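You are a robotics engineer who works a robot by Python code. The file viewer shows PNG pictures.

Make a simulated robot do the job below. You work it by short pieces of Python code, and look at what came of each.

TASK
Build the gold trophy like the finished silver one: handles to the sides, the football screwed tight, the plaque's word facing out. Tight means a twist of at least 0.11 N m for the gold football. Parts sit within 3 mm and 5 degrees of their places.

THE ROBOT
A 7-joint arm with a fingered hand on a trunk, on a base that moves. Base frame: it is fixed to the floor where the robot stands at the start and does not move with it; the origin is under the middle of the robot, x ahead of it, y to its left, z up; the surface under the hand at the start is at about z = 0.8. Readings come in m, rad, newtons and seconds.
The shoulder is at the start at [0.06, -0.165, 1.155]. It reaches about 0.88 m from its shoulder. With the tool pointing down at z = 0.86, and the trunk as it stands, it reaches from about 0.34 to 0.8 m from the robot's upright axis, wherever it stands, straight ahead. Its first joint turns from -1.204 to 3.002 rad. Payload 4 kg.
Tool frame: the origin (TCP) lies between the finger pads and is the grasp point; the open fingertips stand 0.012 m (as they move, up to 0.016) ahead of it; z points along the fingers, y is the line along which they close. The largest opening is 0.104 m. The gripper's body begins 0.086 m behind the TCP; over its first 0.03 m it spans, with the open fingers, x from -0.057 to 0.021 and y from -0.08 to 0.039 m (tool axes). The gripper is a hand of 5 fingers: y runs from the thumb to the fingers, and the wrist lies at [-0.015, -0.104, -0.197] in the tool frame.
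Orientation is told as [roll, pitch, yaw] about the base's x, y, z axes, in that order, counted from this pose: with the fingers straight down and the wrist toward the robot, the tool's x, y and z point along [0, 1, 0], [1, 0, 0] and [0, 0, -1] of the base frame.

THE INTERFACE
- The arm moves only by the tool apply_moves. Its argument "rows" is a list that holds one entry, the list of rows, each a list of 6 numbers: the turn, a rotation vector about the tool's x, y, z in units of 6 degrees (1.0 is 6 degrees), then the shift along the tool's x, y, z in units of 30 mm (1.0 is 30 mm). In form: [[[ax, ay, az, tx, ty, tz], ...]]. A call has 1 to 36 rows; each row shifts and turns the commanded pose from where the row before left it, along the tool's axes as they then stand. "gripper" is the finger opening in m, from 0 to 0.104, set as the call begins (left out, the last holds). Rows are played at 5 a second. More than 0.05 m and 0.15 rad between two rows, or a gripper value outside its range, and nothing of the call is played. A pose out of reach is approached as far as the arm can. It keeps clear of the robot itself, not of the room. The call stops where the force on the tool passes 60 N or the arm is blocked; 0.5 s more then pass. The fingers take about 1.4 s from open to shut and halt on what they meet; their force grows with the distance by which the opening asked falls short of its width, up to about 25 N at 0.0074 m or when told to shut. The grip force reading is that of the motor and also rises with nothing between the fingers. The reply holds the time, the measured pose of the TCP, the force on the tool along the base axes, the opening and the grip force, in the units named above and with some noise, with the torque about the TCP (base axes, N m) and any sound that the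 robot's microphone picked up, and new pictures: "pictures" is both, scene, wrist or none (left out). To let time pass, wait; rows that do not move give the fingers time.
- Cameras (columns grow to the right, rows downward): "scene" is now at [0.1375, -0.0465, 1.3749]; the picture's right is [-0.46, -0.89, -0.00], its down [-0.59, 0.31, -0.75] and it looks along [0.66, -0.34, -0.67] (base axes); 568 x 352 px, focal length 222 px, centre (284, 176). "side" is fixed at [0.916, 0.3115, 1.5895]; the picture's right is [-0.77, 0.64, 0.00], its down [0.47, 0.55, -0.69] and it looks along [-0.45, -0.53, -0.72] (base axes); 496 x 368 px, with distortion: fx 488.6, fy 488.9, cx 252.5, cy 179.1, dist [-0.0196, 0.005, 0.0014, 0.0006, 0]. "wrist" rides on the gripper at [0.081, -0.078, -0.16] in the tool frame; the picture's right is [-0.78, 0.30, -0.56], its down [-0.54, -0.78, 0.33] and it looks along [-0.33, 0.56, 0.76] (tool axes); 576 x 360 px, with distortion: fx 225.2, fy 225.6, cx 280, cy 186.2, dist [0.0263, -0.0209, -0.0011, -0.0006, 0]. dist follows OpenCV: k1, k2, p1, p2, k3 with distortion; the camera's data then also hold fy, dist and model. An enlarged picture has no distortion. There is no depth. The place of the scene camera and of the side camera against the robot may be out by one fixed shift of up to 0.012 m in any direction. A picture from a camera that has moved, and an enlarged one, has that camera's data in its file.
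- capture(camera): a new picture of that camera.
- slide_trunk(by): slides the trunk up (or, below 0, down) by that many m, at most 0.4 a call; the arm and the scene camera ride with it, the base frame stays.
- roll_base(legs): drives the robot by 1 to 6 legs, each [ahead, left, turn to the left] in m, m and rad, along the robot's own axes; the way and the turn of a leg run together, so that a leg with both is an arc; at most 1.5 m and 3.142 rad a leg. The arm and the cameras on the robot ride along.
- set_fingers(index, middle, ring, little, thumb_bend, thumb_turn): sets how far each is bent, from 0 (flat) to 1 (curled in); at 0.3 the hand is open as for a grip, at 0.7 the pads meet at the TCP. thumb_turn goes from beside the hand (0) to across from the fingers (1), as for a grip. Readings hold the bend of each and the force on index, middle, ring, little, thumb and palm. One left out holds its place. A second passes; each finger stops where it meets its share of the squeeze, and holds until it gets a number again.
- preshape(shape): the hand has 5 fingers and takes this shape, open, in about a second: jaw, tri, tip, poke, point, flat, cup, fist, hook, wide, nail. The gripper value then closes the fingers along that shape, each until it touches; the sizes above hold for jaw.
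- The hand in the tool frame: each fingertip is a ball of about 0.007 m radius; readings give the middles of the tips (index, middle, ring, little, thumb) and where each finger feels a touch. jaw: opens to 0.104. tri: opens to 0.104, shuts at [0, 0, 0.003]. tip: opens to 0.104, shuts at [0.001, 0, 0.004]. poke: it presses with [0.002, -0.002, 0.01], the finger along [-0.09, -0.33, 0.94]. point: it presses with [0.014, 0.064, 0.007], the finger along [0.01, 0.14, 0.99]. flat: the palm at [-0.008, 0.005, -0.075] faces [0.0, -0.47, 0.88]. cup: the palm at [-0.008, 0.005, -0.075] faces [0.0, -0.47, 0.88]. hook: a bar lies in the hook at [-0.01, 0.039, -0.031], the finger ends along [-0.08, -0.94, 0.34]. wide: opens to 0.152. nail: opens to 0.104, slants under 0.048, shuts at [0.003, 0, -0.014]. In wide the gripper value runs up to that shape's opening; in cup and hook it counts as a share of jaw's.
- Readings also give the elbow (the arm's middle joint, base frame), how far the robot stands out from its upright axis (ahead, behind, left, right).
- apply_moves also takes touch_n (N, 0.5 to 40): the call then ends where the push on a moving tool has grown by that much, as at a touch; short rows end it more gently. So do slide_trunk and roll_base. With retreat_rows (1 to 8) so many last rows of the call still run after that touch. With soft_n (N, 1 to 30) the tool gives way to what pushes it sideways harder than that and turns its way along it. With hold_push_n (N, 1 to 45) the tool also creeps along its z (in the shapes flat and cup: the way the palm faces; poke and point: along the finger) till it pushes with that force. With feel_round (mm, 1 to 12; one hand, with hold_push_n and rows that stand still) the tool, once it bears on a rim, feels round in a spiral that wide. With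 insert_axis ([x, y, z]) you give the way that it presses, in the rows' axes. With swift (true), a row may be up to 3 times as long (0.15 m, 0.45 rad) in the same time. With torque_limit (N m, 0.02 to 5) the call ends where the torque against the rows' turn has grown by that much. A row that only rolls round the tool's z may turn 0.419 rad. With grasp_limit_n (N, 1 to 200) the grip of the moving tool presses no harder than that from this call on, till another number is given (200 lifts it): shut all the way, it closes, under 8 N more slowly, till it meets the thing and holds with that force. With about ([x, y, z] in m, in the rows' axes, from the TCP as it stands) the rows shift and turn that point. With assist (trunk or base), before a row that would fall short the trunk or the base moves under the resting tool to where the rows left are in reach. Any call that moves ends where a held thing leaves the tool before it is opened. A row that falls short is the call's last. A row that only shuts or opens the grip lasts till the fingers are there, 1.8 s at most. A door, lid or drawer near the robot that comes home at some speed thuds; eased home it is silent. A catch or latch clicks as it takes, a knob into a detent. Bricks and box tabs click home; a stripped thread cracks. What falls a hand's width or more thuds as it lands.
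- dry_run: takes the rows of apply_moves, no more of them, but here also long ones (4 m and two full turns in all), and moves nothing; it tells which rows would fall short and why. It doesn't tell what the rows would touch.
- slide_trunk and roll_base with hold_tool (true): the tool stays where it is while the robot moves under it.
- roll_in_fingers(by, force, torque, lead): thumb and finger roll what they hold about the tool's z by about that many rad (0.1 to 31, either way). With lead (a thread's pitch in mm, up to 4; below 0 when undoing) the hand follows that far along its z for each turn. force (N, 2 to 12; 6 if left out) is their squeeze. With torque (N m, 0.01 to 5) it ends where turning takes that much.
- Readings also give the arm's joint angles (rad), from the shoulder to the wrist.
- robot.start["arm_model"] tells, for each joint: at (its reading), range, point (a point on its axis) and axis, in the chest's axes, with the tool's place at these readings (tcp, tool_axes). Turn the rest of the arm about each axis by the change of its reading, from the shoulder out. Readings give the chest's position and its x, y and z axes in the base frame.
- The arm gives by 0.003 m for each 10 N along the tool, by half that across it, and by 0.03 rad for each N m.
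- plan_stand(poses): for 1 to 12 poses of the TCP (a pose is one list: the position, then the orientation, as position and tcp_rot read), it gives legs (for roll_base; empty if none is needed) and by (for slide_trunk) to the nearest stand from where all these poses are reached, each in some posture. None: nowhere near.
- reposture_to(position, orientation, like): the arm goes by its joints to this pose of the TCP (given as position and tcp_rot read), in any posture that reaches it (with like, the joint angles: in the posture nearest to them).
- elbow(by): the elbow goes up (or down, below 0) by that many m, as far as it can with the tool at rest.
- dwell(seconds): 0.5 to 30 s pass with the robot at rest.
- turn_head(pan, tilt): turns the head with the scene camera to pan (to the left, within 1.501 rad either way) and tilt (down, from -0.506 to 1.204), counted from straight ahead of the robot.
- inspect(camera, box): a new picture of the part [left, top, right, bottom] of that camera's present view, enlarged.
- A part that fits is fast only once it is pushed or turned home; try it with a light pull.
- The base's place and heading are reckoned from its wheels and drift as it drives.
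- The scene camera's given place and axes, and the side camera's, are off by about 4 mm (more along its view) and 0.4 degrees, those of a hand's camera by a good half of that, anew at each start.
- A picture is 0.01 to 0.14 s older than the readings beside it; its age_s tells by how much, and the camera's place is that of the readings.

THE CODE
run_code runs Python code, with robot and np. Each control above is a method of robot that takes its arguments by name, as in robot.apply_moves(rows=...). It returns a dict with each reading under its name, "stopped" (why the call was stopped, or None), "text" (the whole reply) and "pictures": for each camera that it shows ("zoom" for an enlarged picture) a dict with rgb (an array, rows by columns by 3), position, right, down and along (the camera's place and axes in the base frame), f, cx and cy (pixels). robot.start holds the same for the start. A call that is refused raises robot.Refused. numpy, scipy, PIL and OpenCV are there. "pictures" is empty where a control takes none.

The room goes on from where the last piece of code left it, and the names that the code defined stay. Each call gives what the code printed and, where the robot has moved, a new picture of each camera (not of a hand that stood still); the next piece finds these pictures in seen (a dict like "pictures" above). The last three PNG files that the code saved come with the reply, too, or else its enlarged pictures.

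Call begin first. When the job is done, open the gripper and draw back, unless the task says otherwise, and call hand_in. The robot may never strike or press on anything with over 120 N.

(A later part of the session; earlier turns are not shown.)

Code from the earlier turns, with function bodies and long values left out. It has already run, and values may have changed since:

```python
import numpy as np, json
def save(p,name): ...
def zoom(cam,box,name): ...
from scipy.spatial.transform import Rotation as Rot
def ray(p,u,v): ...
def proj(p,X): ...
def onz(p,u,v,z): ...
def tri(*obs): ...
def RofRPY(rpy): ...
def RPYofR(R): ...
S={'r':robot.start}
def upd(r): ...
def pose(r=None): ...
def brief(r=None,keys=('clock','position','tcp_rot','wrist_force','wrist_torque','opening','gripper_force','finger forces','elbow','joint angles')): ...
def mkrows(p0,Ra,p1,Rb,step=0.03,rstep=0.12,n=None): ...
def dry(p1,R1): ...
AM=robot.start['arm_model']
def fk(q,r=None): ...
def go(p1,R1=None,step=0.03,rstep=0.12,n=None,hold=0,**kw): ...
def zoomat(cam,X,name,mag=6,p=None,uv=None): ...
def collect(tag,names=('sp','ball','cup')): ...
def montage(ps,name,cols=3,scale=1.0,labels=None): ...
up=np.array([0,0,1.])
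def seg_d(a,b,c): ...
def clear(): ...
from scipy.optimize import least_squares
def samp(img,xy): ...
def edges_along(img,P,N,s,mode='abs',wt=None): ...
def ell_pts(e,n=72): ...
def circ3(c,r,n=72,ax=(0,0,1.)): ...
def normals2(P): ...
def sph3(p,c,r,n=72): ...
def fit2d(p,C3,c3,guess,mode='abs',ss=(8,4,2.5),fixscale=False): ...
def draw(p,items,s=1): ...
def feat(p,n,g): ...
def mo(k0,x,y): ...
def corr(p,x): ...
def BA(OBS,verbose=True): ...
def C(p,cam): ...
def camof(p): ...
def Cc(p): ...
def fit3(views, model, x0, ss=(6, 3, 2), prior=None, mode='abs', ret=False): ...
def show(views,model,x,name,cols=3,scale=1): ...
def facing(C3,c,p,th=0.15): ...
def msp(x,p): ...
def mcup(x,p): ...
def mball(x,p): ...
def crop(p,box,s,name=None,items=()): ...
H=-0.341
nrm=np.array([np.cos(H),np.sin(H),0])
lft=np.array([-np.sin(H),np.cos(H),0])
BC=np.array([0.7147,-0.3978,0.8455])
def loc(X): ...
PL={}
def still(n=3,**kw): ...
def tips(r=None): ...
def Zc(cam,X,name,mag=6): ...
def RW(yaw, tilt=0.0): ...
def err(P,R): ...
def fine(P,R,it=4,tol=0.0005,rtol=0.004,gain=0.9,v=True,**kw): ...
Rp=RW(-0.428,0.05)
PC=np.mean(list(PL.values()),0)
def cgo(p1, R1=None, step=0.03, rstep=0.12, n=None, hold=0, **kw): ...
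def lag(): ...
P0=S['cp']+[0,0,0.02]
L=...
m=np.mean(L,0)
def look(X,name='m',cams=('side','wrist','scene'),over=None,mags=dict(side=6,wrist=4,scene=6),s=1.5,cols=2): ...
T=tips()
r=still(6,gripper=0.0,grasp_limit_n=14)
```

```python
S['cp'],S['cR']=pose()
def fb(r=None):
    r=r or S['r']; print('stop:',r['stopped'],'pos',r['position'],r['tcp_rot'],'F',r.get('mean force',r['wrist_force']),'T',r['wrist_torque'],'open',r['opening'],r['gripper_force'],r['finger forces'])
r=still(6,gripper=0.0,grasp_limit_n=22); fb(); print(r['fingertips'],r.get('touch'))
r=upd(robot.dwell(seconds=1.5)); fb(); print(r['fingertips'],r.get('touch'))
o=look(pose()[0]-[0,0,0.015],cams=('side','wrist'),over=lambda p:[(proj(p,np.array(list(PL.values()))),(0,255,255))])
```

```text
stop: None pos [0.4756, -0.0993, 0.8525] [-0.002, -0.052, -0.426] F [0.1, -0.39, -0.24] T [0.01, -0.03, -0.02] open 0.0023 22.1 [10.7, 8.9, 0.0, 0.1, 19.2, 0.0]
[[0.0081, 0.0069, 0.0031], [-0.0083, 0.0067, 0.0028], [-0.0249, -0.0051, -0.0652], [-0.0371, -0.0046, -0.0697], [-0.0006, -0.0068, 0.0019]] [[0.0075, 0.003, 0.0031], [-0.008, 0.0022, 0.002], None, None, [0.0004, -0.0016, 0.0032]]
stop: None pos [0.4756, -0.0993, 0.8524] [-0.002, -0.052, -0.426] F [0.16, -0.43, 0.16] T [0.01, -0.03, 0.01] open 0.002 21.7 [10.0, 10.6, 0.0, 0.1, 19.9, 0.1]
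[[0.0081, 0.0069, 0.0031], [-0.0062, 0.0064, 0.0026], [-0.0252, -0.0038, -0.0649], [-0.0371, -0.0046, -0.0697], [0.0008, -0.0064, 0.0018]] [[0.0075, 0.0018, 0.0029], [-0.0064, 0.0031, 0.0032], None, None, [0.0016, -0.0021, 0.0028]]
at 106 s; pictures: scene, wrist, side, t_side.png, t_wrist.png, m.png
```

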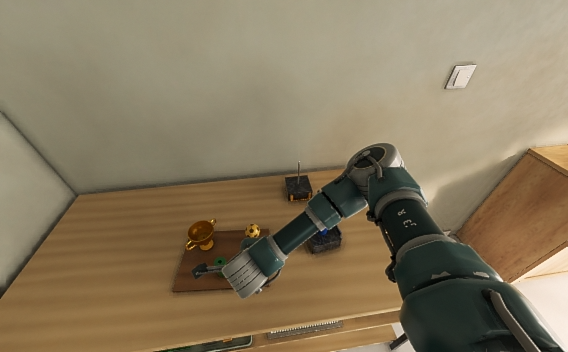

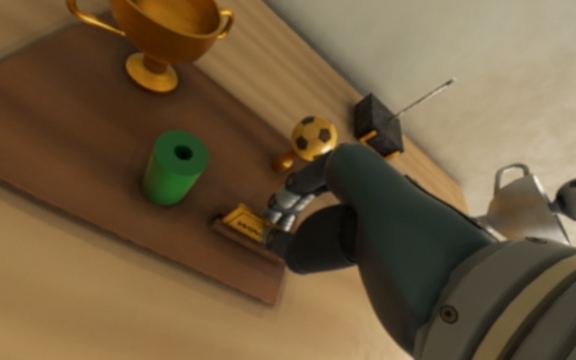

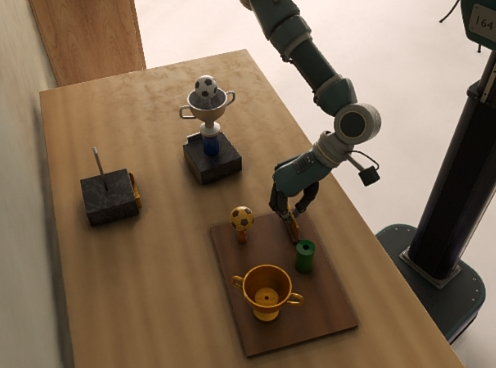

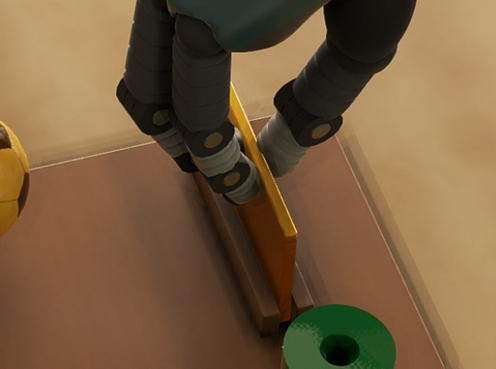

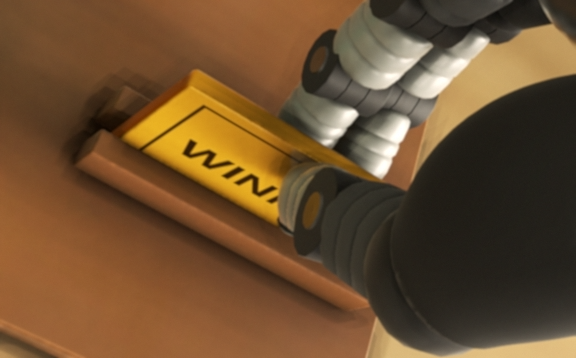

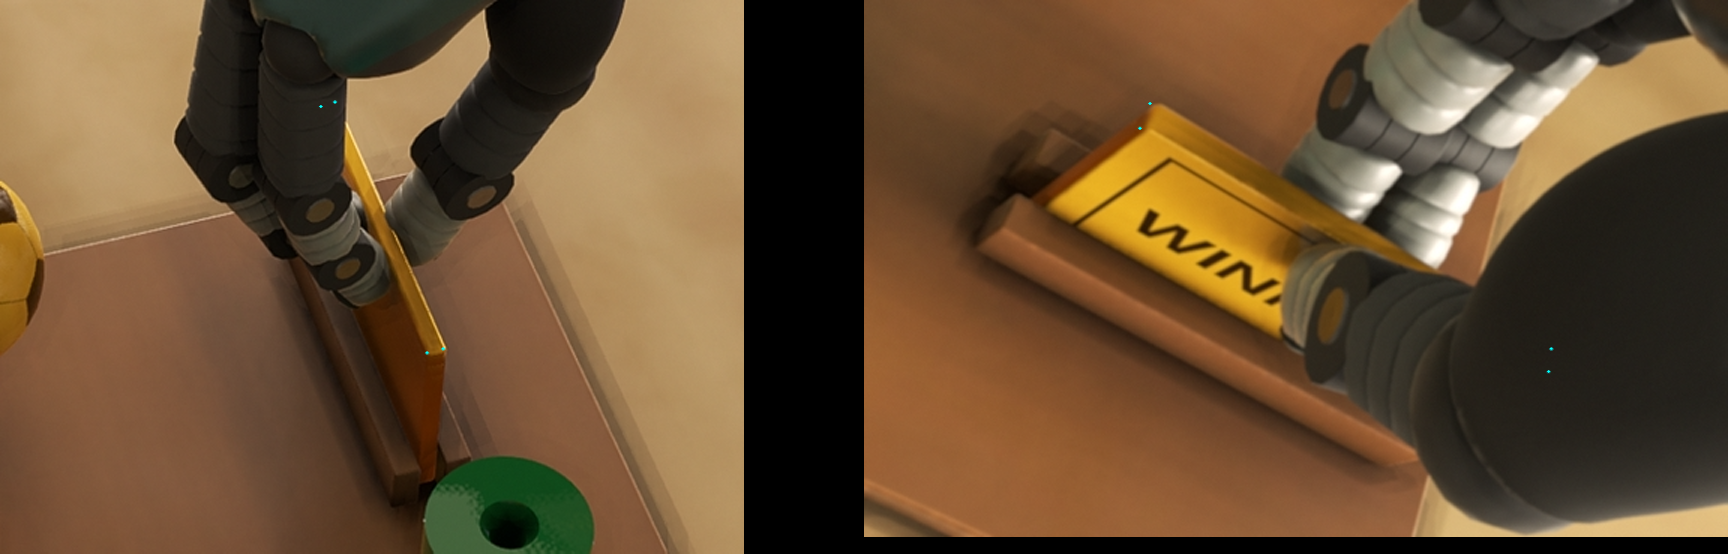

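```python
pg,Rg=pose()
# plaque frame in the tool: axes n (away from robot), l (left), up; origin top centre
yw=-0.428; Rpl=Rot.from_euler('z',yw).as_matrix()
S['pl_t']=Rg.T@(PC-pg); S['pl_R']=Rg.T@Rpl
def plq_pts(o,R,w=0.072,t=0.004,h=0.047):
    return np.array([o+R@[sx*t/2,sy*w/2,-sz*h] for sz in(0,1) for sx in(-1,1) for sy in(1,-1)])
def plq_now():
    p,R=pose(); return p+R@S['pl_t'],R@S['pl_R']
r=cgo(S['cp']+[0,0,0.006],step=0.002,hold=2); fb()
if not r['stopped']: r=cgo(S['cp']+[0,0,0.02],step=0.004,hold=3); fb()
print(r['fingertips'])
o=look(pose()[0]-[0,0,0.02],cams=('side','wrist'),over=lambda p:[(proj(p,plq_pts(*plq_now())),(0,255,255))])
```

```text
stop: None pos [0.4766, -0.0992, 0.8594] [-0.002, -0.052, -0.426] F [0.35, 0.11, 0.1] T [0.03, 0.03, -0.02] open 0.0022 21.7 [10.0, 10.0, 0.0, 0.1, 19.9, 0.0]
stop: None pos [0.4746, -0.0972, 0.8786] [-0.002, -0.052, -0.426] F [-0.15, 0.12, -0.09] T [0.0, -0.02, -0.02] open 0.0022 21.7 [10.0, 9.9, 0.1, 0.0, 20.1, 0.0]
[[0.0081, 0.0069, 0.0031], [-0.0072, 0.0077, 0.003], [-0.0254, -0.0041, -0.0653], [-0.0371, -0.0046, -0.0697], [0.0008, -0.0064, 0.0018]]
at 110 s; pictures: scene, wrist, side, t_side.png, t_wrist.png, m.png
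```

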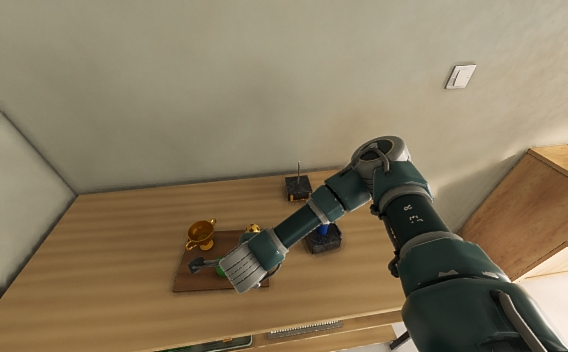

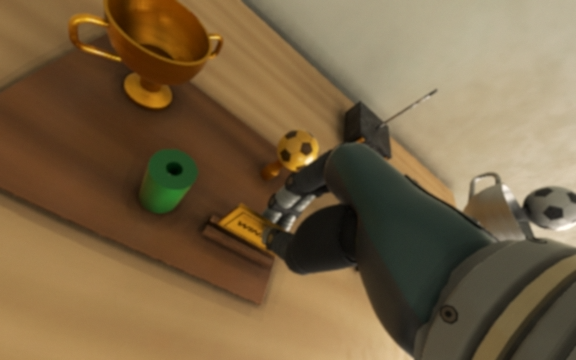

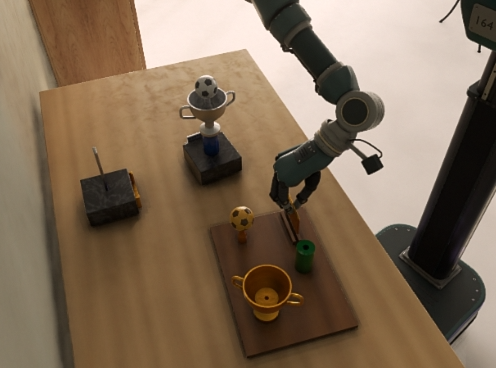

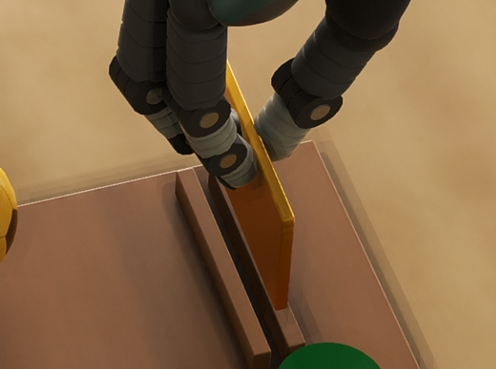

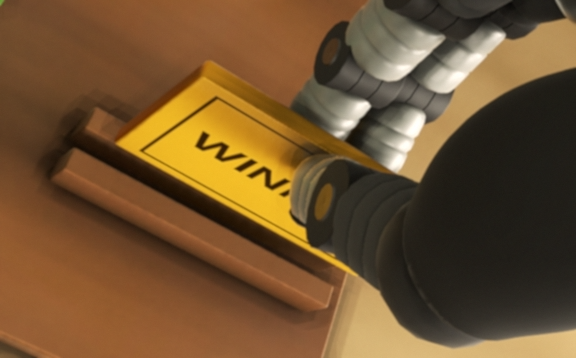

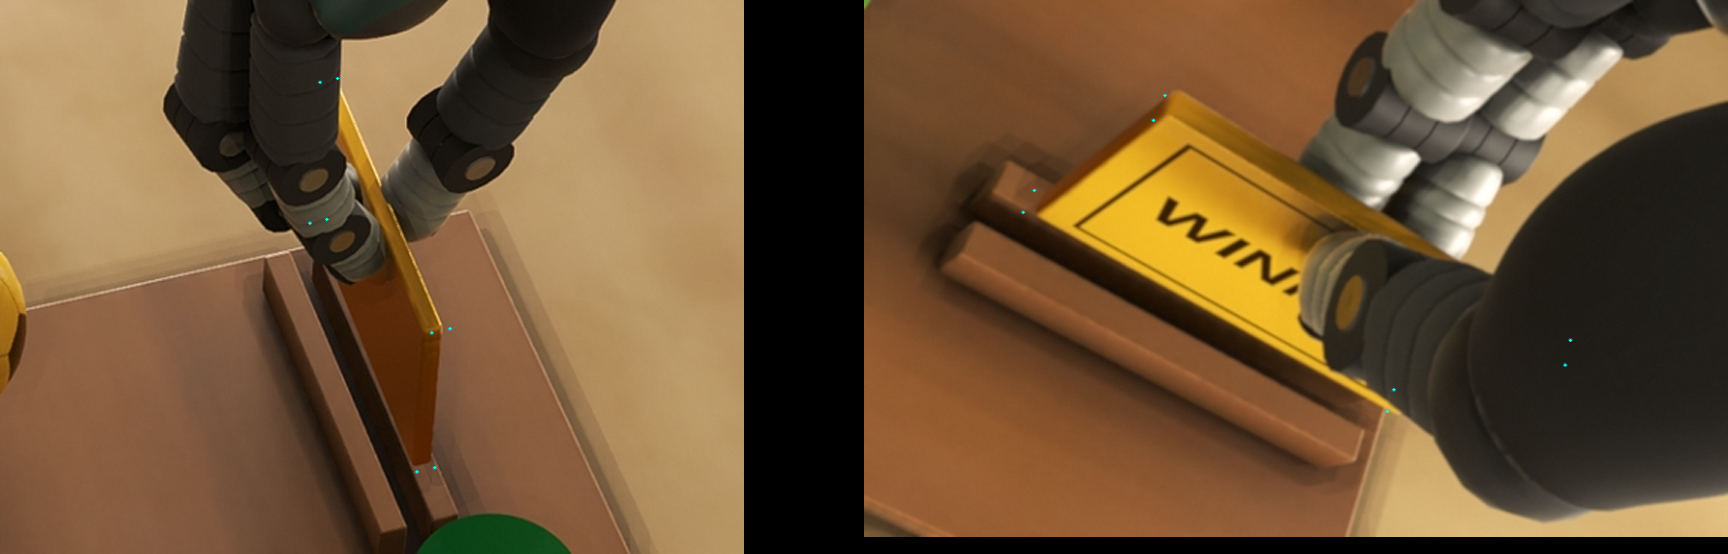

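```python
def fkfull(q,r=None,chest=None):
    r=r or S['r']
    Rc=np.array(r['chest axes']).T; pc=np.array(r['chest position'])
    if chest is not None: pc,Rc=chest
    R=np.eye(3);t=np.zeros(3);pts=[];axs=[]
    for i in range(7):
        p=np.array(AM['point'][i]);a=np.array(AM['axis'][i]);a=a/np.linalg.norm(a)
        pts.append(Rc@(R@p+t)+pc); axs.append(Rc@R@a)
        Ri=Rot.from_rotvec(a*(q[i]-AM['at'][i])).as_matrix()
        t=t+R@(p-Ri@p); R=R@Ri
    return np.array(pts),np.array(axs),Rc@(R@np.array(AM['tcp'])+t)+pc,Rc@R@np.array(AM['tool_axes']).T
pts,axs,tcp,Rt=fkfull(S['r']['joint angles']); print(pts,tcp,pose()[0])
ims=[]
for cam in('side','scene'):
    p=Zc(cam,pts[5]*0.75+pts[3]*0.25,'t_'+cam,mag=2.2)
    it=[(proj(p,np.linspace(pts[3],pts[5],30)),(255,0,0)),(proj(p,np.linspace(pts[5]-0.06*axs[5],pts[5]+0.06*axs[5],13)),(0,255,0))]
    for s in(-0.04,0.04): it.append((proj(p,circ3(pts[5]+s*axs[5],0.04,48,axs[5])),(255,0,255)))
    for s in(0.06,0.12,0.2): it.append((proj(p,circ3(pts[5]-s*axs[4],0.04,48,axs[4])),(0,255,255)))
    it.append((proj(p,circ3(pts[6],0.04,48,axs[6])),(255,255,0)))
    ims.append(draw(p,it,1.6))
montage(ims,'m',cols=2)
```

```text
[[ 0.0593 -0.0956  1.2608]
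 [ 0.0593 -0.1656  1.2608]
 [ 0.1415 -0.2251  1.2506]
 [ 0.3422 -0.3498  1.216 ]
 [ 0.3606 -0.2602  1.1656]
 [ 0.3605 -0.0632  1.0734]
 [ 0.3927 -0.0779  1.0313]] [ 0.471  -0.0974  0.882 ] [ 0.4746 -0.0972  0.8786]
at 110 s; pictures: t_side.png, t_scene.png, m.png
```

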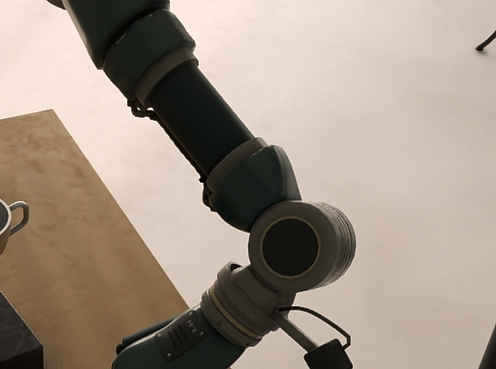

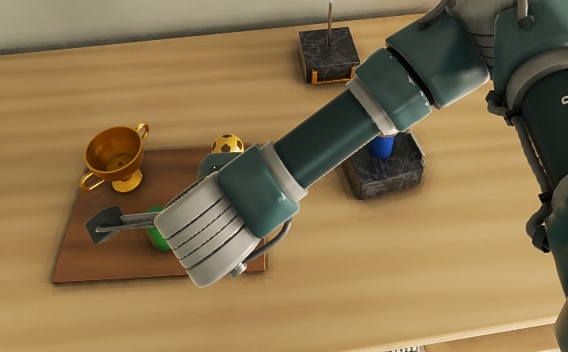

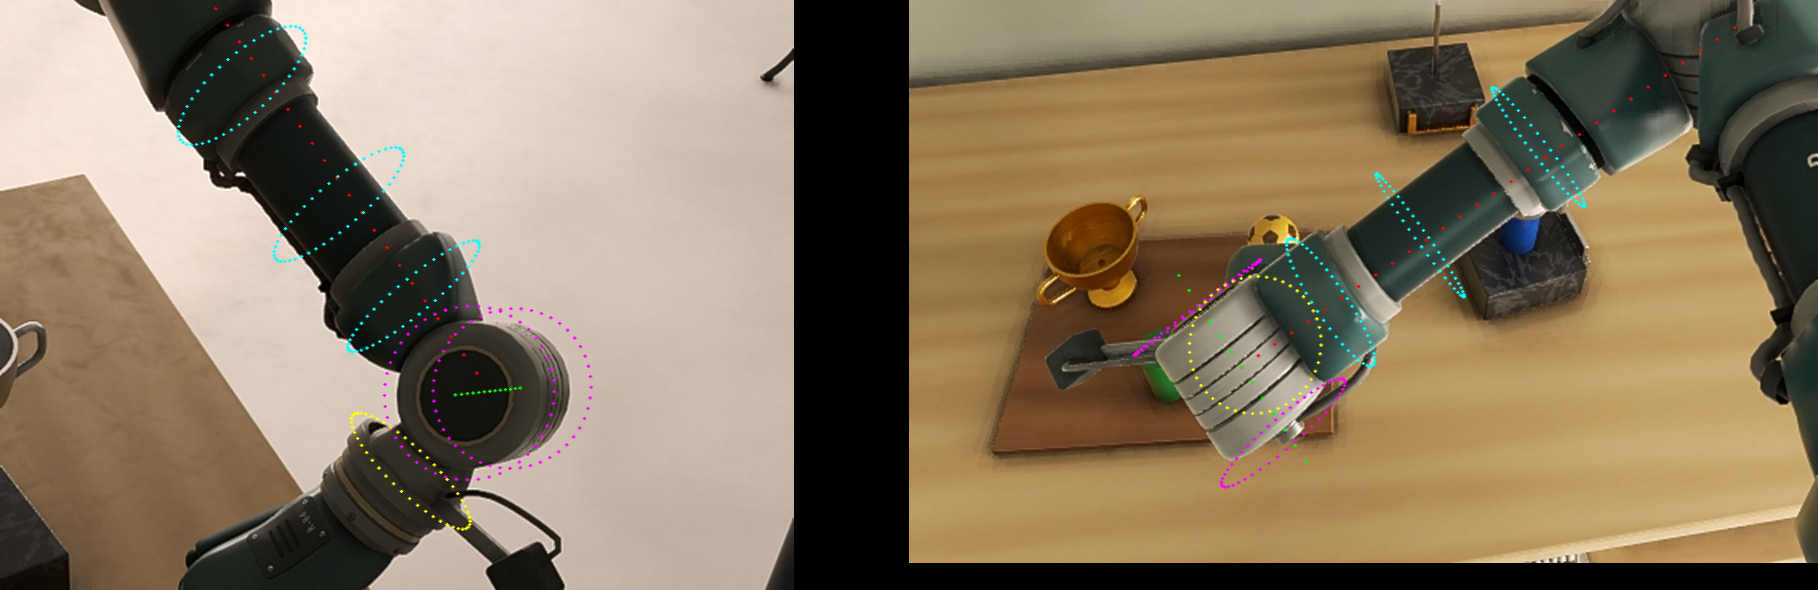

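```python
SB=np.array([0.4793,-0.3521,1.0195]); sh=np.array([0.5365-0.4407,-0.3135+0.2938,0]); sh/=np.linalg.norm(sh)
SPH=[(SB,0.024)]+[(c,0.003) for c in circ3([SB[0],SB[1],0.995],0.041,16)]+[(np.array([SB[0],SB[1],0.985])+s*0.06*sh,0.01) for s in(-1,1)]
def armclear(q,chest=None,dt=np.zeros(3)):
    pts,axs,tcp,Rt=fkfull(q,chest=chest); pts=pts+dt; w=pts[5]; a5=axs[4]
    caps=[(w-0.015*axs[5],w+0.015*axs[5],0.042),(w-0.02*a5,w-0.08*a5,0.038),(w-0.08*a5,w-0.17*a5,0.034),(w-0.17*a5,pts[3],0.052),(pts[3],pts[1],0.06),(w,pts[6]+0.03*axs[6],0.037)]
    return [min(seg_d(a,b,c)-r-rc for c,rc in SPH) for a,b,r in caps]
RNG=np.array(AM['range'])
def ik(P,R,q0,chest=None,q3=None):
    def f(q):
        pts,axs,t,Rt=fkfull(q,chest=chest)
        return np.concatenate([t-P,0.3*Rot.from_matrix(Rt@R.T).as_rotvec(),1e-3*(q-q0),[0 if q3 is None else 0.3*(q[2]-q3)]])
    s=least_squares(f,np.clip(q0,RNG[:,0]+0.06,RNG[:,1]-0.06),bounds=(RNG[:,0]+0.05,RNG[:,1]-0.05)); return s.x,np.linalg.norm(s.fun[:6])
q0=np.array([1.6,0.95,-1.8,1.2,-1.9,1.0,-2.3])
for roll in(0,0.25,0.4):
  for dl,dn,zc in[(0,0,1.27),(0,0,1.36),(0.15,0.0,1.30),(0.25,0.03,1.30)]:
    for q3 in(-1.6,-2.1):
        R=Rot.from_rotvec(-roll*nrm).as_matrix()@RW(H,0.05); P=BC-0.053*nrm+0.011*up
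        ch=(np.array([0.003,-0.003,zc])+dl*lft+dn*nrm,np.eye(3))
        q,e=ik(P,R,q0,ch,q3); print(roll,dl,dn,zc,q3,'e%.3f'%e,np.round(q,2),np.round(np.array(armclear(q,ch))*1000),np.round(loc(fkfull(q,chest=ch)[0][5])))
```

```text
0 0 0 1.27 -1.6 e0.000 [ 1.16  0.9  -1.6   1.17 -2.33  0.67 -2.09] [  3.  -2.   8.  57. 191.   3.] [-167.  -15.  203.]
0 0 0 1.27 -2.1 e0.000 [ 1.43  0.85 -2.1   1.17 -2.23  0.52 -1.86] [  1.   6.  21.  71. 202.   3.] [-167.  -15.  203.]
0 0 0 1.36 -1.6 e0.000 [ 1.02  0.74 -1.6   0.88 -2.37  0.48 -2.06] [  3.   3.  16.  65. 199.   3.] [-167.  -15.  203.]
0 0 0 1.36 -2.1 e0.000 [ 1.22  0.7  -2.1   0.88 -2.29  0.36 -1.77] [  0.   9.  27.  78. 210.   3.] [-167.  -15.  203.]
0 0.15 0.0 1.3 -1.6 e0.000 [ 1.06  1.03 -1.6   0.93 -1.89  0.39 -2.6 ] [ 10.  -1.  11.  60. 195.   3.] [-167.  -15.  203.]
0 0.15 0.0 1.3 -2.1 e0.000 [ 1.31  0.99 -2.1   0.93 -1.7   0.25 -2.5 ] [  9.   6.  21.  71. 204.   3.] [-167.  -15.  203.]
0 0.25 0.03 1.3 -1.6 e0.010 [ 1.    1.17 -1.6   0.92 -1.55  0.3  -2.95] [  9.   4.  20.  71. 206.   3.] [-173.   -6.  203.]
0 0.25 0.03 1.3 -2.1 e0.012 [ 1.28  1.15 -2.1   0.94 -1.32  0.17 -2.95] [  8.   9.  29.  81. 216.   3.] [-174.   -3.  204.]
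0.25 0 0 1.27 -1.6 e0.000 [ 1.17  0.81 -1.6   1.16 -2.5   0.9  -2.09] [ 23.   1.   5.  34. 166.  23.] [-167.   33.  200.]
0.25 0 0 1.27 -2.1 e0.000 [ 1.43  0.76 -2.1   1.16 -2.34  0.76 -1.88] [ 21.  16.  21.  55. 183.  23.] [-167.   33.  200.]
0.25 0 0 1.36 -1.6 e0.000 [ 1.03  0.66 -1.6   0.87 -2.57  0.72 -2.03] [ 23.  13.  18.  51. 182.  23.] [-167.   33.  200.]
0.25 0 0 1.36 -2.1 e0.000 [ 1.23  0.61 -2.1   0.87 -2.38  0.61 -1.8 ] [ 20.  24.  32.  69. 196.  23.] [-167.   33.  200.]
0.25 0.15 0.0 1.3 -1.6 e0.000 [ 1.08  0.99 -1.6   1.   -2.37  0.59 -2.29] [ 26.  16.  21.  55. 186.  23.] [-167.   33.  200.]
0.25 0.15 0.0 1.3 -2.1 e0.000 [ 1.33  0.94 -2.1   1.   -2.28  0.47 -2.07] [ 23.  25.  33.  70. 199.  23.] [-167.   33.  200.]
0.25 0.25 0.03 1.3 -1.6 e0.000 [ 1.01  1.14 -1.6   0.99 -2.22  0.43 -2.46] [ 29.  25.  33.  70. 201.  23.] [-167.   33.  200.]
0.25 0.25 0.03 1.3 -2.1 e0.000 [ 1.3   1.11 -2.1   0.99 -2.18  0.32 -2.25] [ 26.  30.  42.  82. 212.  23.] [-167.   33.  200.]
0.4 0 0 1.27 -1.6 e0.000 [ 1.16  0.75 -1.6   1.12 -2.59  1.02 -2.12] [ 38.   9.  10.  21. 150.  39.] [-167.   61.  193.]
0.4 0 0 1.27 -2.1 e0.000 [ 1.42  0.69 -2.1   1.12 -2.38  0.89 -1.91] [ 36.  25.  28.  46. 168.  39.] [-167.   61.  193.]
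0.4 0 0 1.36 -1.6 e0.000 [ 1.02  0.59 -1.6   0.82 -2.66  0.84 -2.06] [ 38.  23.  27.  44. 170.  39.] [-167.   61.  193.]
0.4 0 0 1.36 -2.1 e0.000 [ 1.21  0.54 -2.1   0.82 -2.41  0.74 -1.86] [ 35.  36.  40.  63. 185.  39.] [-167.   61.  193.]
0.4 0.15 0.0 1.3 -1.6 e0.000 [ 1.07  0.94 -1.6   1.02 -2.54  0.72 -2.23] [ 40.  28.  32.  51. 178.  39.] [-167.   61.  193.]
0.4 0.15 0.0 1.3 -2.1 e0.000 [ 1.33  0.9  -2.1   1.02 -2.42  0.62 -2.01] [ 37.  39.  44.  68. 192.  39.] [-167.   61.  193.]
0.4 0.25 0.03 1.3 -1.6 e0.000 [ 1.01  1.12 -1.6   1.03 -2.49  0.56 -2.3 ] [ 41.  40.  45.  70. 196.  39.] [-167.   61.  193.]
0.4 0.25 0.03 1.3 -2.1 e0.000 [ 1.3   1.08 -2.1   1.03 -2.45  0.47 -2.07] [ 38.  46.  54.  83. 208.  39.] [-167.   61.  193.]
at 110 s; pictures: none, as the robot has not moved
```

```python
def nudge(P,R=None,it=5,tol=0.0004,gain=0.7,w=(1,1,1),v=True,**kw):
    # position-only closed loop on the measured pose
    for i in range(it+1):
        e=(np.array(P)-pose()[0])*np.array(w)
        if v: print('  e',np.round(e*1000,1),end='')
        if i==it or np.linalg.norm(e)<tol: break
        r=cgo(S['cp']+gain*e,step=0.002,hold=3,**kw)
        if r['stopped']: break
    if v: print()
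    return S['r']
cgo(pg+[0,0,0.016],Rg,step=0.002,hold=2,touch_n=2); fb()
nudge(pg+[0,0,0.016],w=(1,1,0.3)); fb()
o=look(pose()[0]-[0,0,0.03],cams=('side','wrist'))
```

```text
stop: None pos [0.4752, -0.0996, 0.8689] [-0.002, -0.052, -0.426] F [0.19, -0.05, -0.63] T [-0.03, 0.01, 0.03] open 0.0019 21.8 [9.4, 10.0, 0.0, 0.0, 19.3, 0.0]
  e [ 0.4  0.3 -0.1]  e [ 0.8 -0.2 -0.1]  e [ 0.7 -0.1 -0.1]  e [-1.9  1.   0. ]  e [1.4 0.2 0.1]  e [ 0.6 -0.8  0.2]
stop: None pos [0.475, -0.0985, 0.8679] [-0.002, -0.052, -0.426] F [0.1, -0.16, -0.31] T [0.0, 0.0, 0.0] open 0.0017 22.3 [10.3, 9.1, 0.0, 0.1, 19.5, 0.0]
at 117 s; pictures: scene, wrist, side, t_side.png, t_wrist.png, m.png
```

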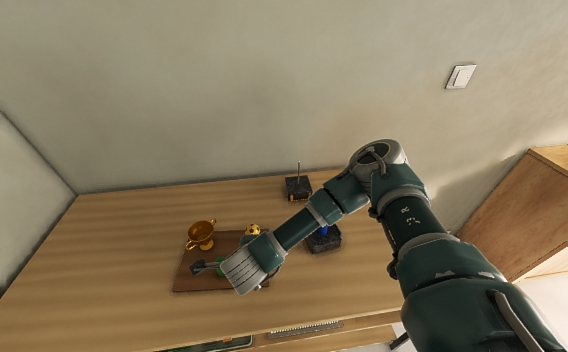

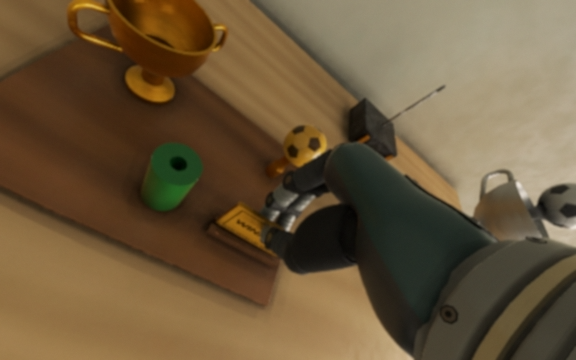

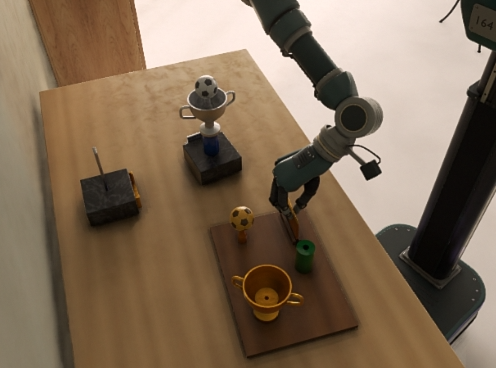

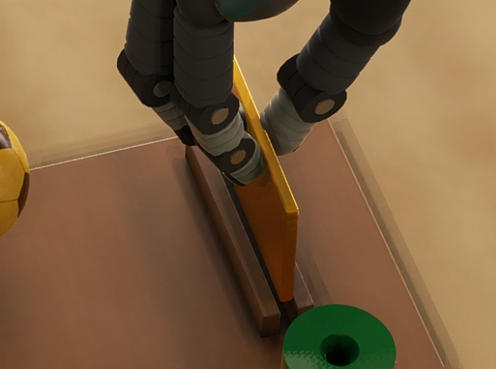

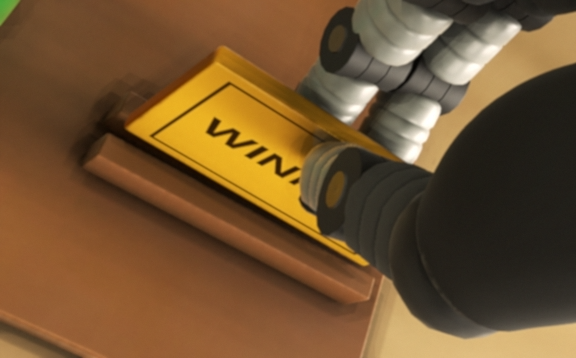

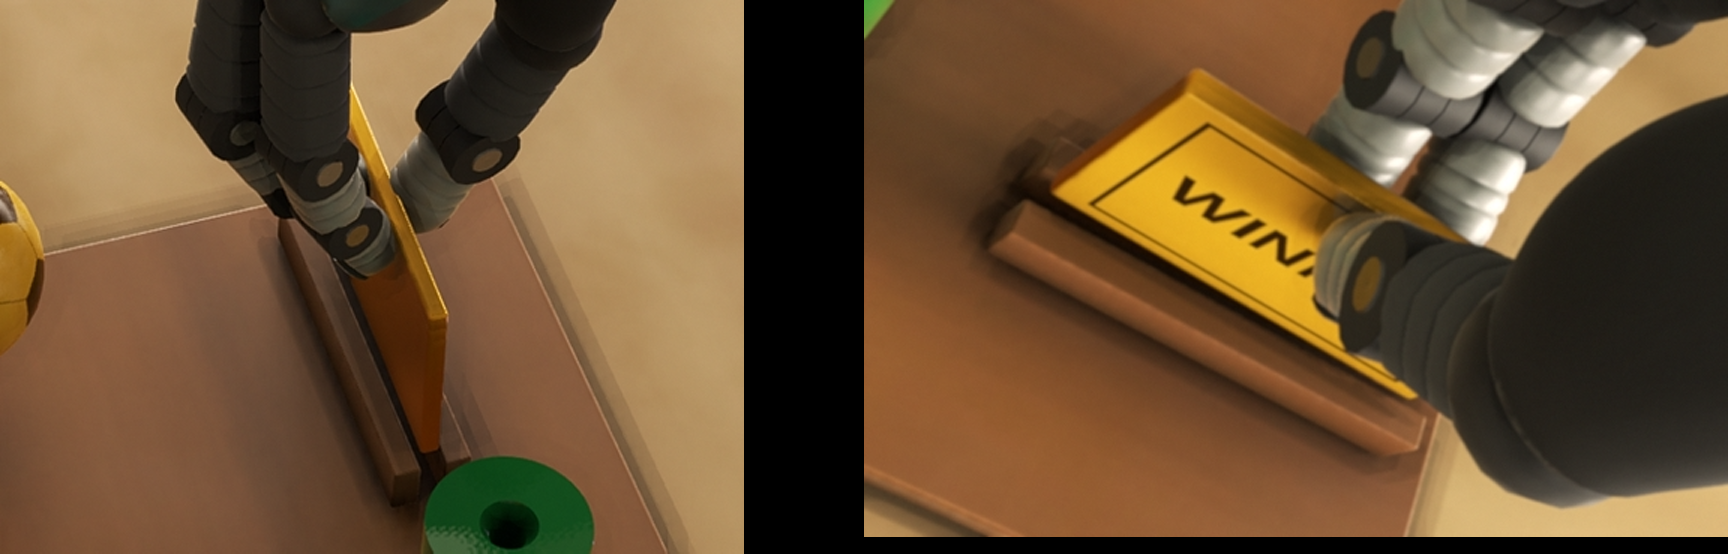

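```python
r=cgo(S['cp']+[0,0,-0.017],step=0.0015,touch_n=2); fb()
r=upd(robot.dwell(seconds=1)); fb(); print(pose()[0]-pg)
o=look(pg-[0,0,0.02],cams=('side','wrist'))
```

```text
stop: None pos [0.4768, -0.0981, 0.853] [-0.002, -0.052, -0.426] F [-0.6, 0.7, 1.7] T [0.02, -0.03, 0.01] open 0.0017 22.0 [10.2, 9.4, 0.0, 0.0, 19.8, 0.0]
stop: None pos [0.4768, -0.0978, 0.853] [-0.002, -0.052, -0.426] F [-0.36, -0.46, 1.56] T [-0.04, 0.01, 0.03] open 0.0017 21.6 [10.1, 9.4, 0.0, 0.0, 19.7, 0.1]
[0.0012 0.0015 0.0006]
at 120 s; pictures: scene, wrist, side, t_side.png, t_wrist.png, m.png
```

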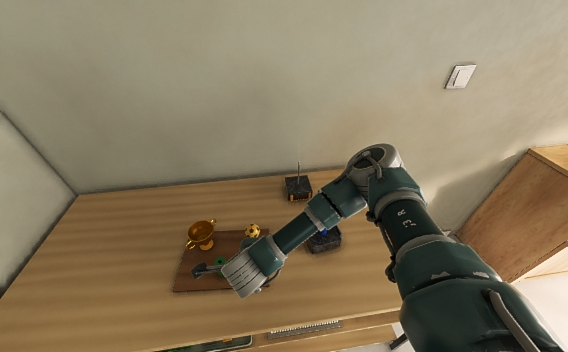

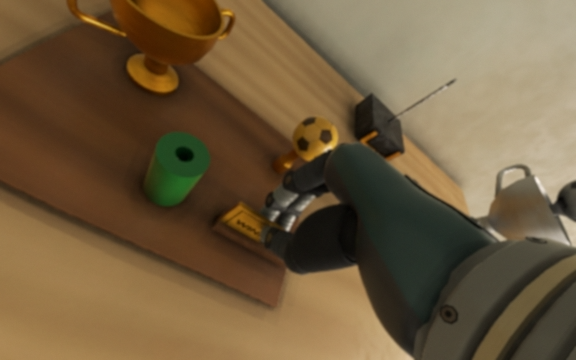

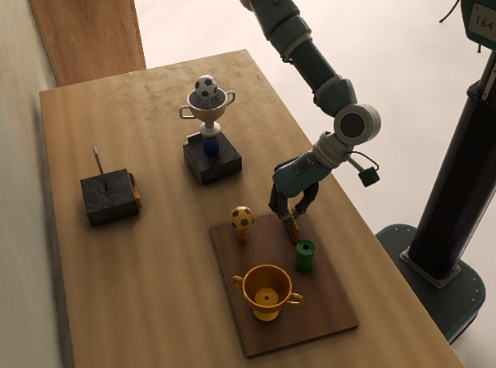

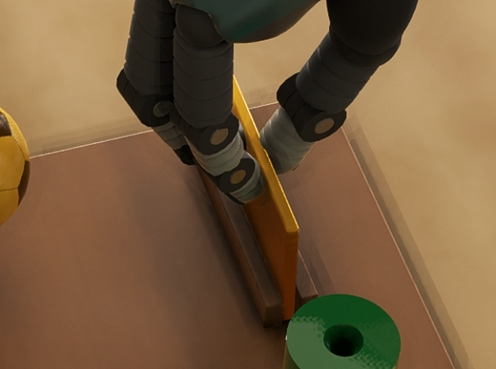

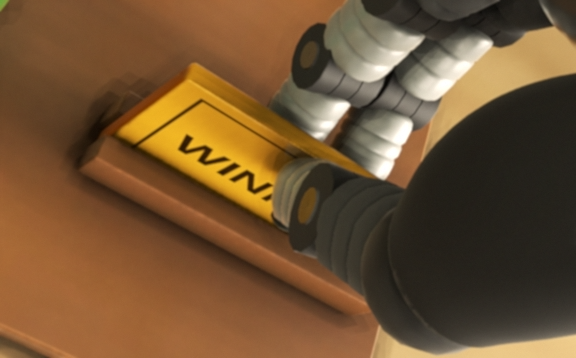

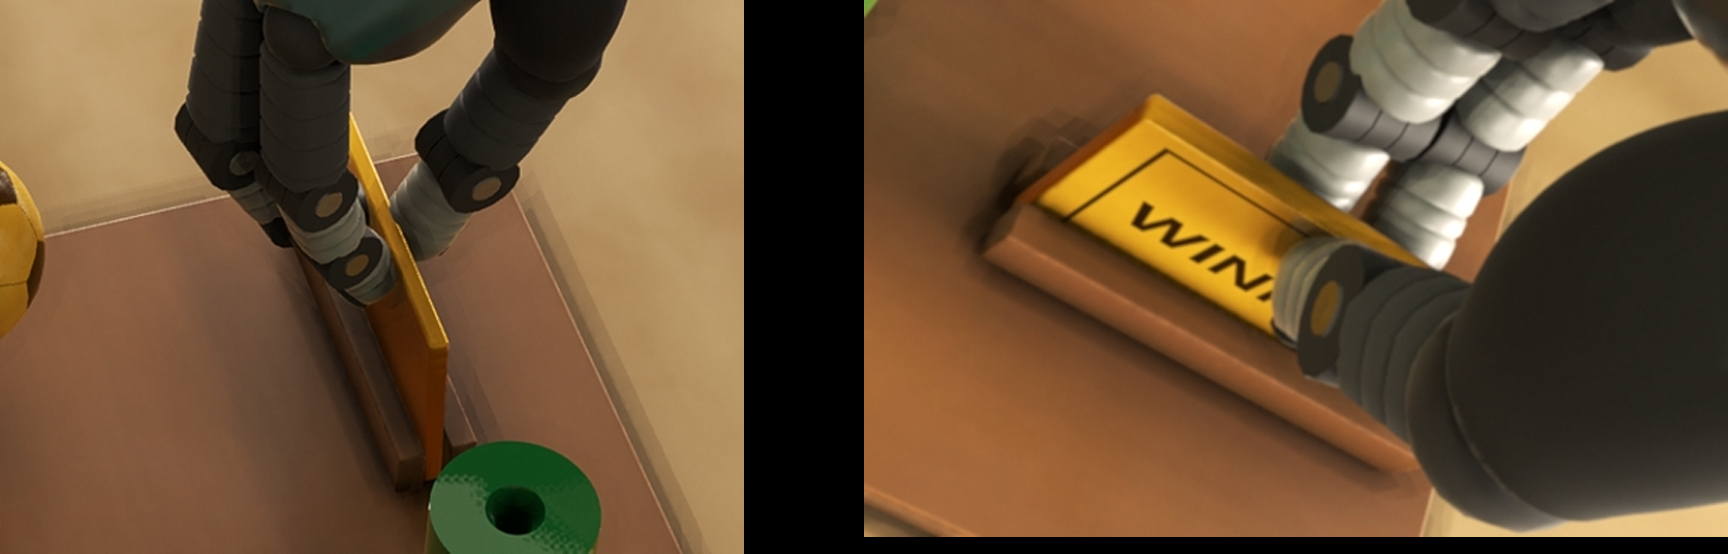

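```python
r=still(5,gripper=0.026); fb()
cgo(S['cp']+[0,0,0.03],step=0.006,hold=1)
n2=Rpl[:,0]; l2=Rpl[:,1]; ROLL=0.35
Rp2=Rot.from_rotvec(-ROLL*n2).as_matrix()@RW(-0.428,0.05)
G2=PC+0.008*l2+[0,0,-0.0042]
cgo(G2+[0,0,0.03],Rp2,rstep=0.06,hold=2); print(np.round(lag(),1))
r=cgo(G2,Rp2,step=0.004,hold=3,touch_n=3); print(np.round(lag(),1)); fb()
print((tips()[[0,1,4]]-PC)@Rpl*1000)
o=look(pg-[0,0,0.02],cams=('side','wrist'),over=lambda p:[(proj(p,np.array(list(PL.values()))),(0,255,255))])
```

```text
stop: None pos [0.4769, -0.0977, 0.8526] [-0.002, -0.052, -0.426] F [-0.08, 0.14, 0.6] T [0.02, 0.02, -0.01] open 0.0263 0.0 [0.1, 0.1, 0.0, 0.1, 0.0, 0.0]
[-0.9 -2.1  0.   7.   0.2  0.1]
[-1.3 -0.   0.7  7.   0.2  0.1]
stop: None pos [0.4767, -0.0915, 0.8528] [-0.344, -0.044, -0.411] F [0.02, -0.1, 0.13] T [-0.02, -0.01, -0.02] open 0.0263 0.1 [0.1, 0.0, 0.0, 0.1, 0.0, 0.0]
[[ 19.1933  15.2019  -9.9992]
 [ 19.2909  -1.764   -3.3924]
 [-21.8398   6.3888  -6.8822]]
at 128 s; pictures: scene, wrist, side, t_side.png, t_wrist.png, m.png
```

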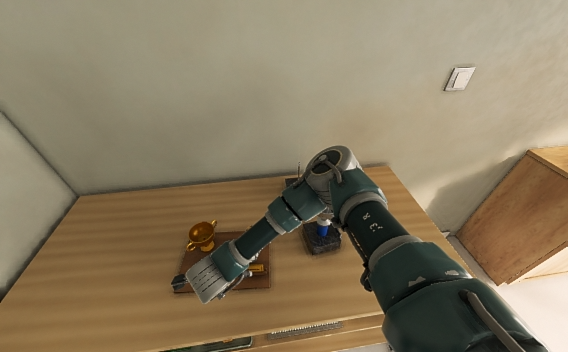

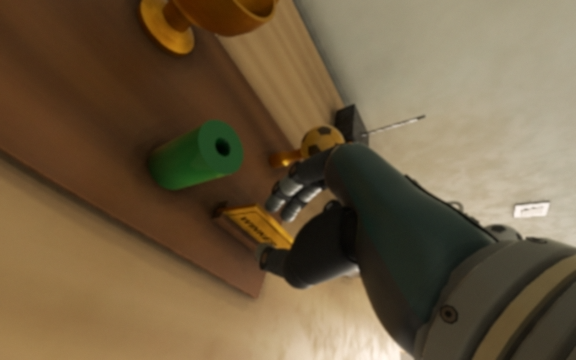

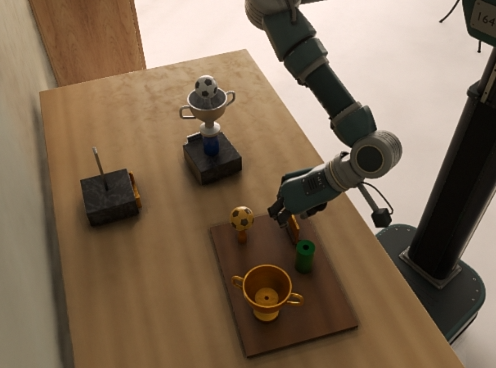

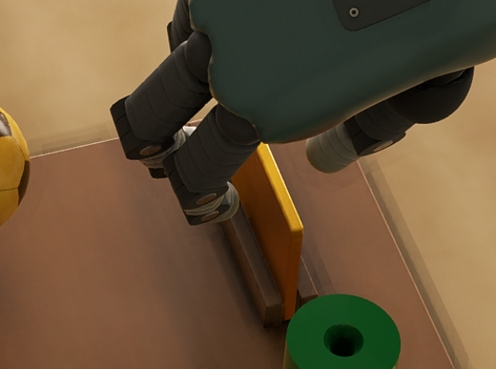

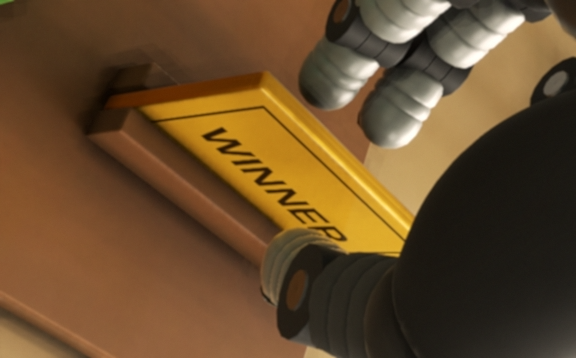

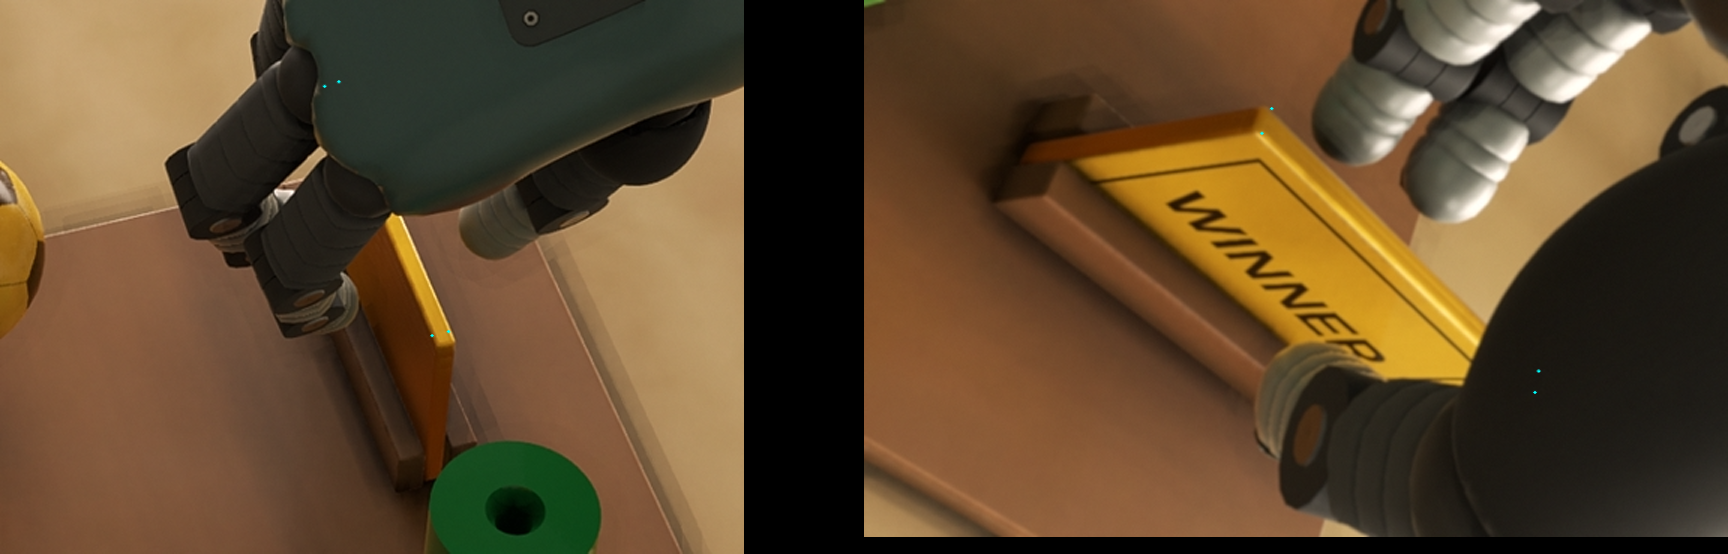

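```python
r=cgo(S['cp']+[0,0,-0.0015]+0.0007*n2,step=0.002,hold=3); print((tips()[[0,1,4]]-PC)@Rpl*1000)
r=still(3,gripper=0.012)
r=still(6,gripper=0.0,grasp_limit_n=20); fb()
if r['stopped']: S['cp'],S['cR']=pose(); r=still(6,gripper=0.0); fb()
print((tips()[[0,1,4]]-PC)@Rpl*1000, r.get('touch'))
oA=look(pg-[0,0,0.02],cams=('side','wrist'),name='mA'); pg2,Rg2=pose()
if r['finger forces'][4]>10:
    r=cgo(S['cp']+[0,0,0.006],step=0.002,hold=2); fb()
    if not r['stopped']: r=cgo(S['cp']+[0,0,0.024],step=0.004,hold=3); fb()
    oB=look(pose()[0]-[0,0,0.02],cams=('side','wrist'),name='mB')
```

```text
[[ 19.0751  16.9066  -9.9992]
 [ 19.1727  -0.0592  -3.3924]
 [-21.958    8.0935  -6.8822]]
stop: None pos [0.4775, -0.0903, 0.8525] [-0.344, -0.044, -0.411] F [0.23, 0.29, 0.24] T [0.0, -0.01, -0.02] open 0.0 19.5 [10.7, 9.3, 0.0, 0.0, 19.8, 0.0]
[[  5.4735  14.646  -11.0343]
 [  5.4129  -0.5055  -3.8087]
 [ -8.3967   8.0231  -7.2333]] [[0.0078, 0.0036, 0.0045], [-0.0089, 0.0029, 0.004], None, None, [-0.0004, -0.002, 0.0024]]
stop: None pos [0.4788, -0.0927, 0.8578] [-0.344, -0.044, -0.411] F [0.3, -0.38, -0.18] T [-0.02, 0.02, -0.02] open 0.0 20.5 [10.8, 9.2, 0.0, 0.0, 19.9, 0.1]
stop: None pos [0.4775, -0.0924, 0.8808] [-0.344, -0.044, -0.411] F [0.0, 0.03, -0.14] T [-0.03, -0.06, -0.05] open 0.0 19.6 [10.4, 9.1, 0.1, 0.0, 19.5, 0.1]
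at 136 s; pictures: scene, wrist, side, t_side.png, t_wrist.png, mB.png
```

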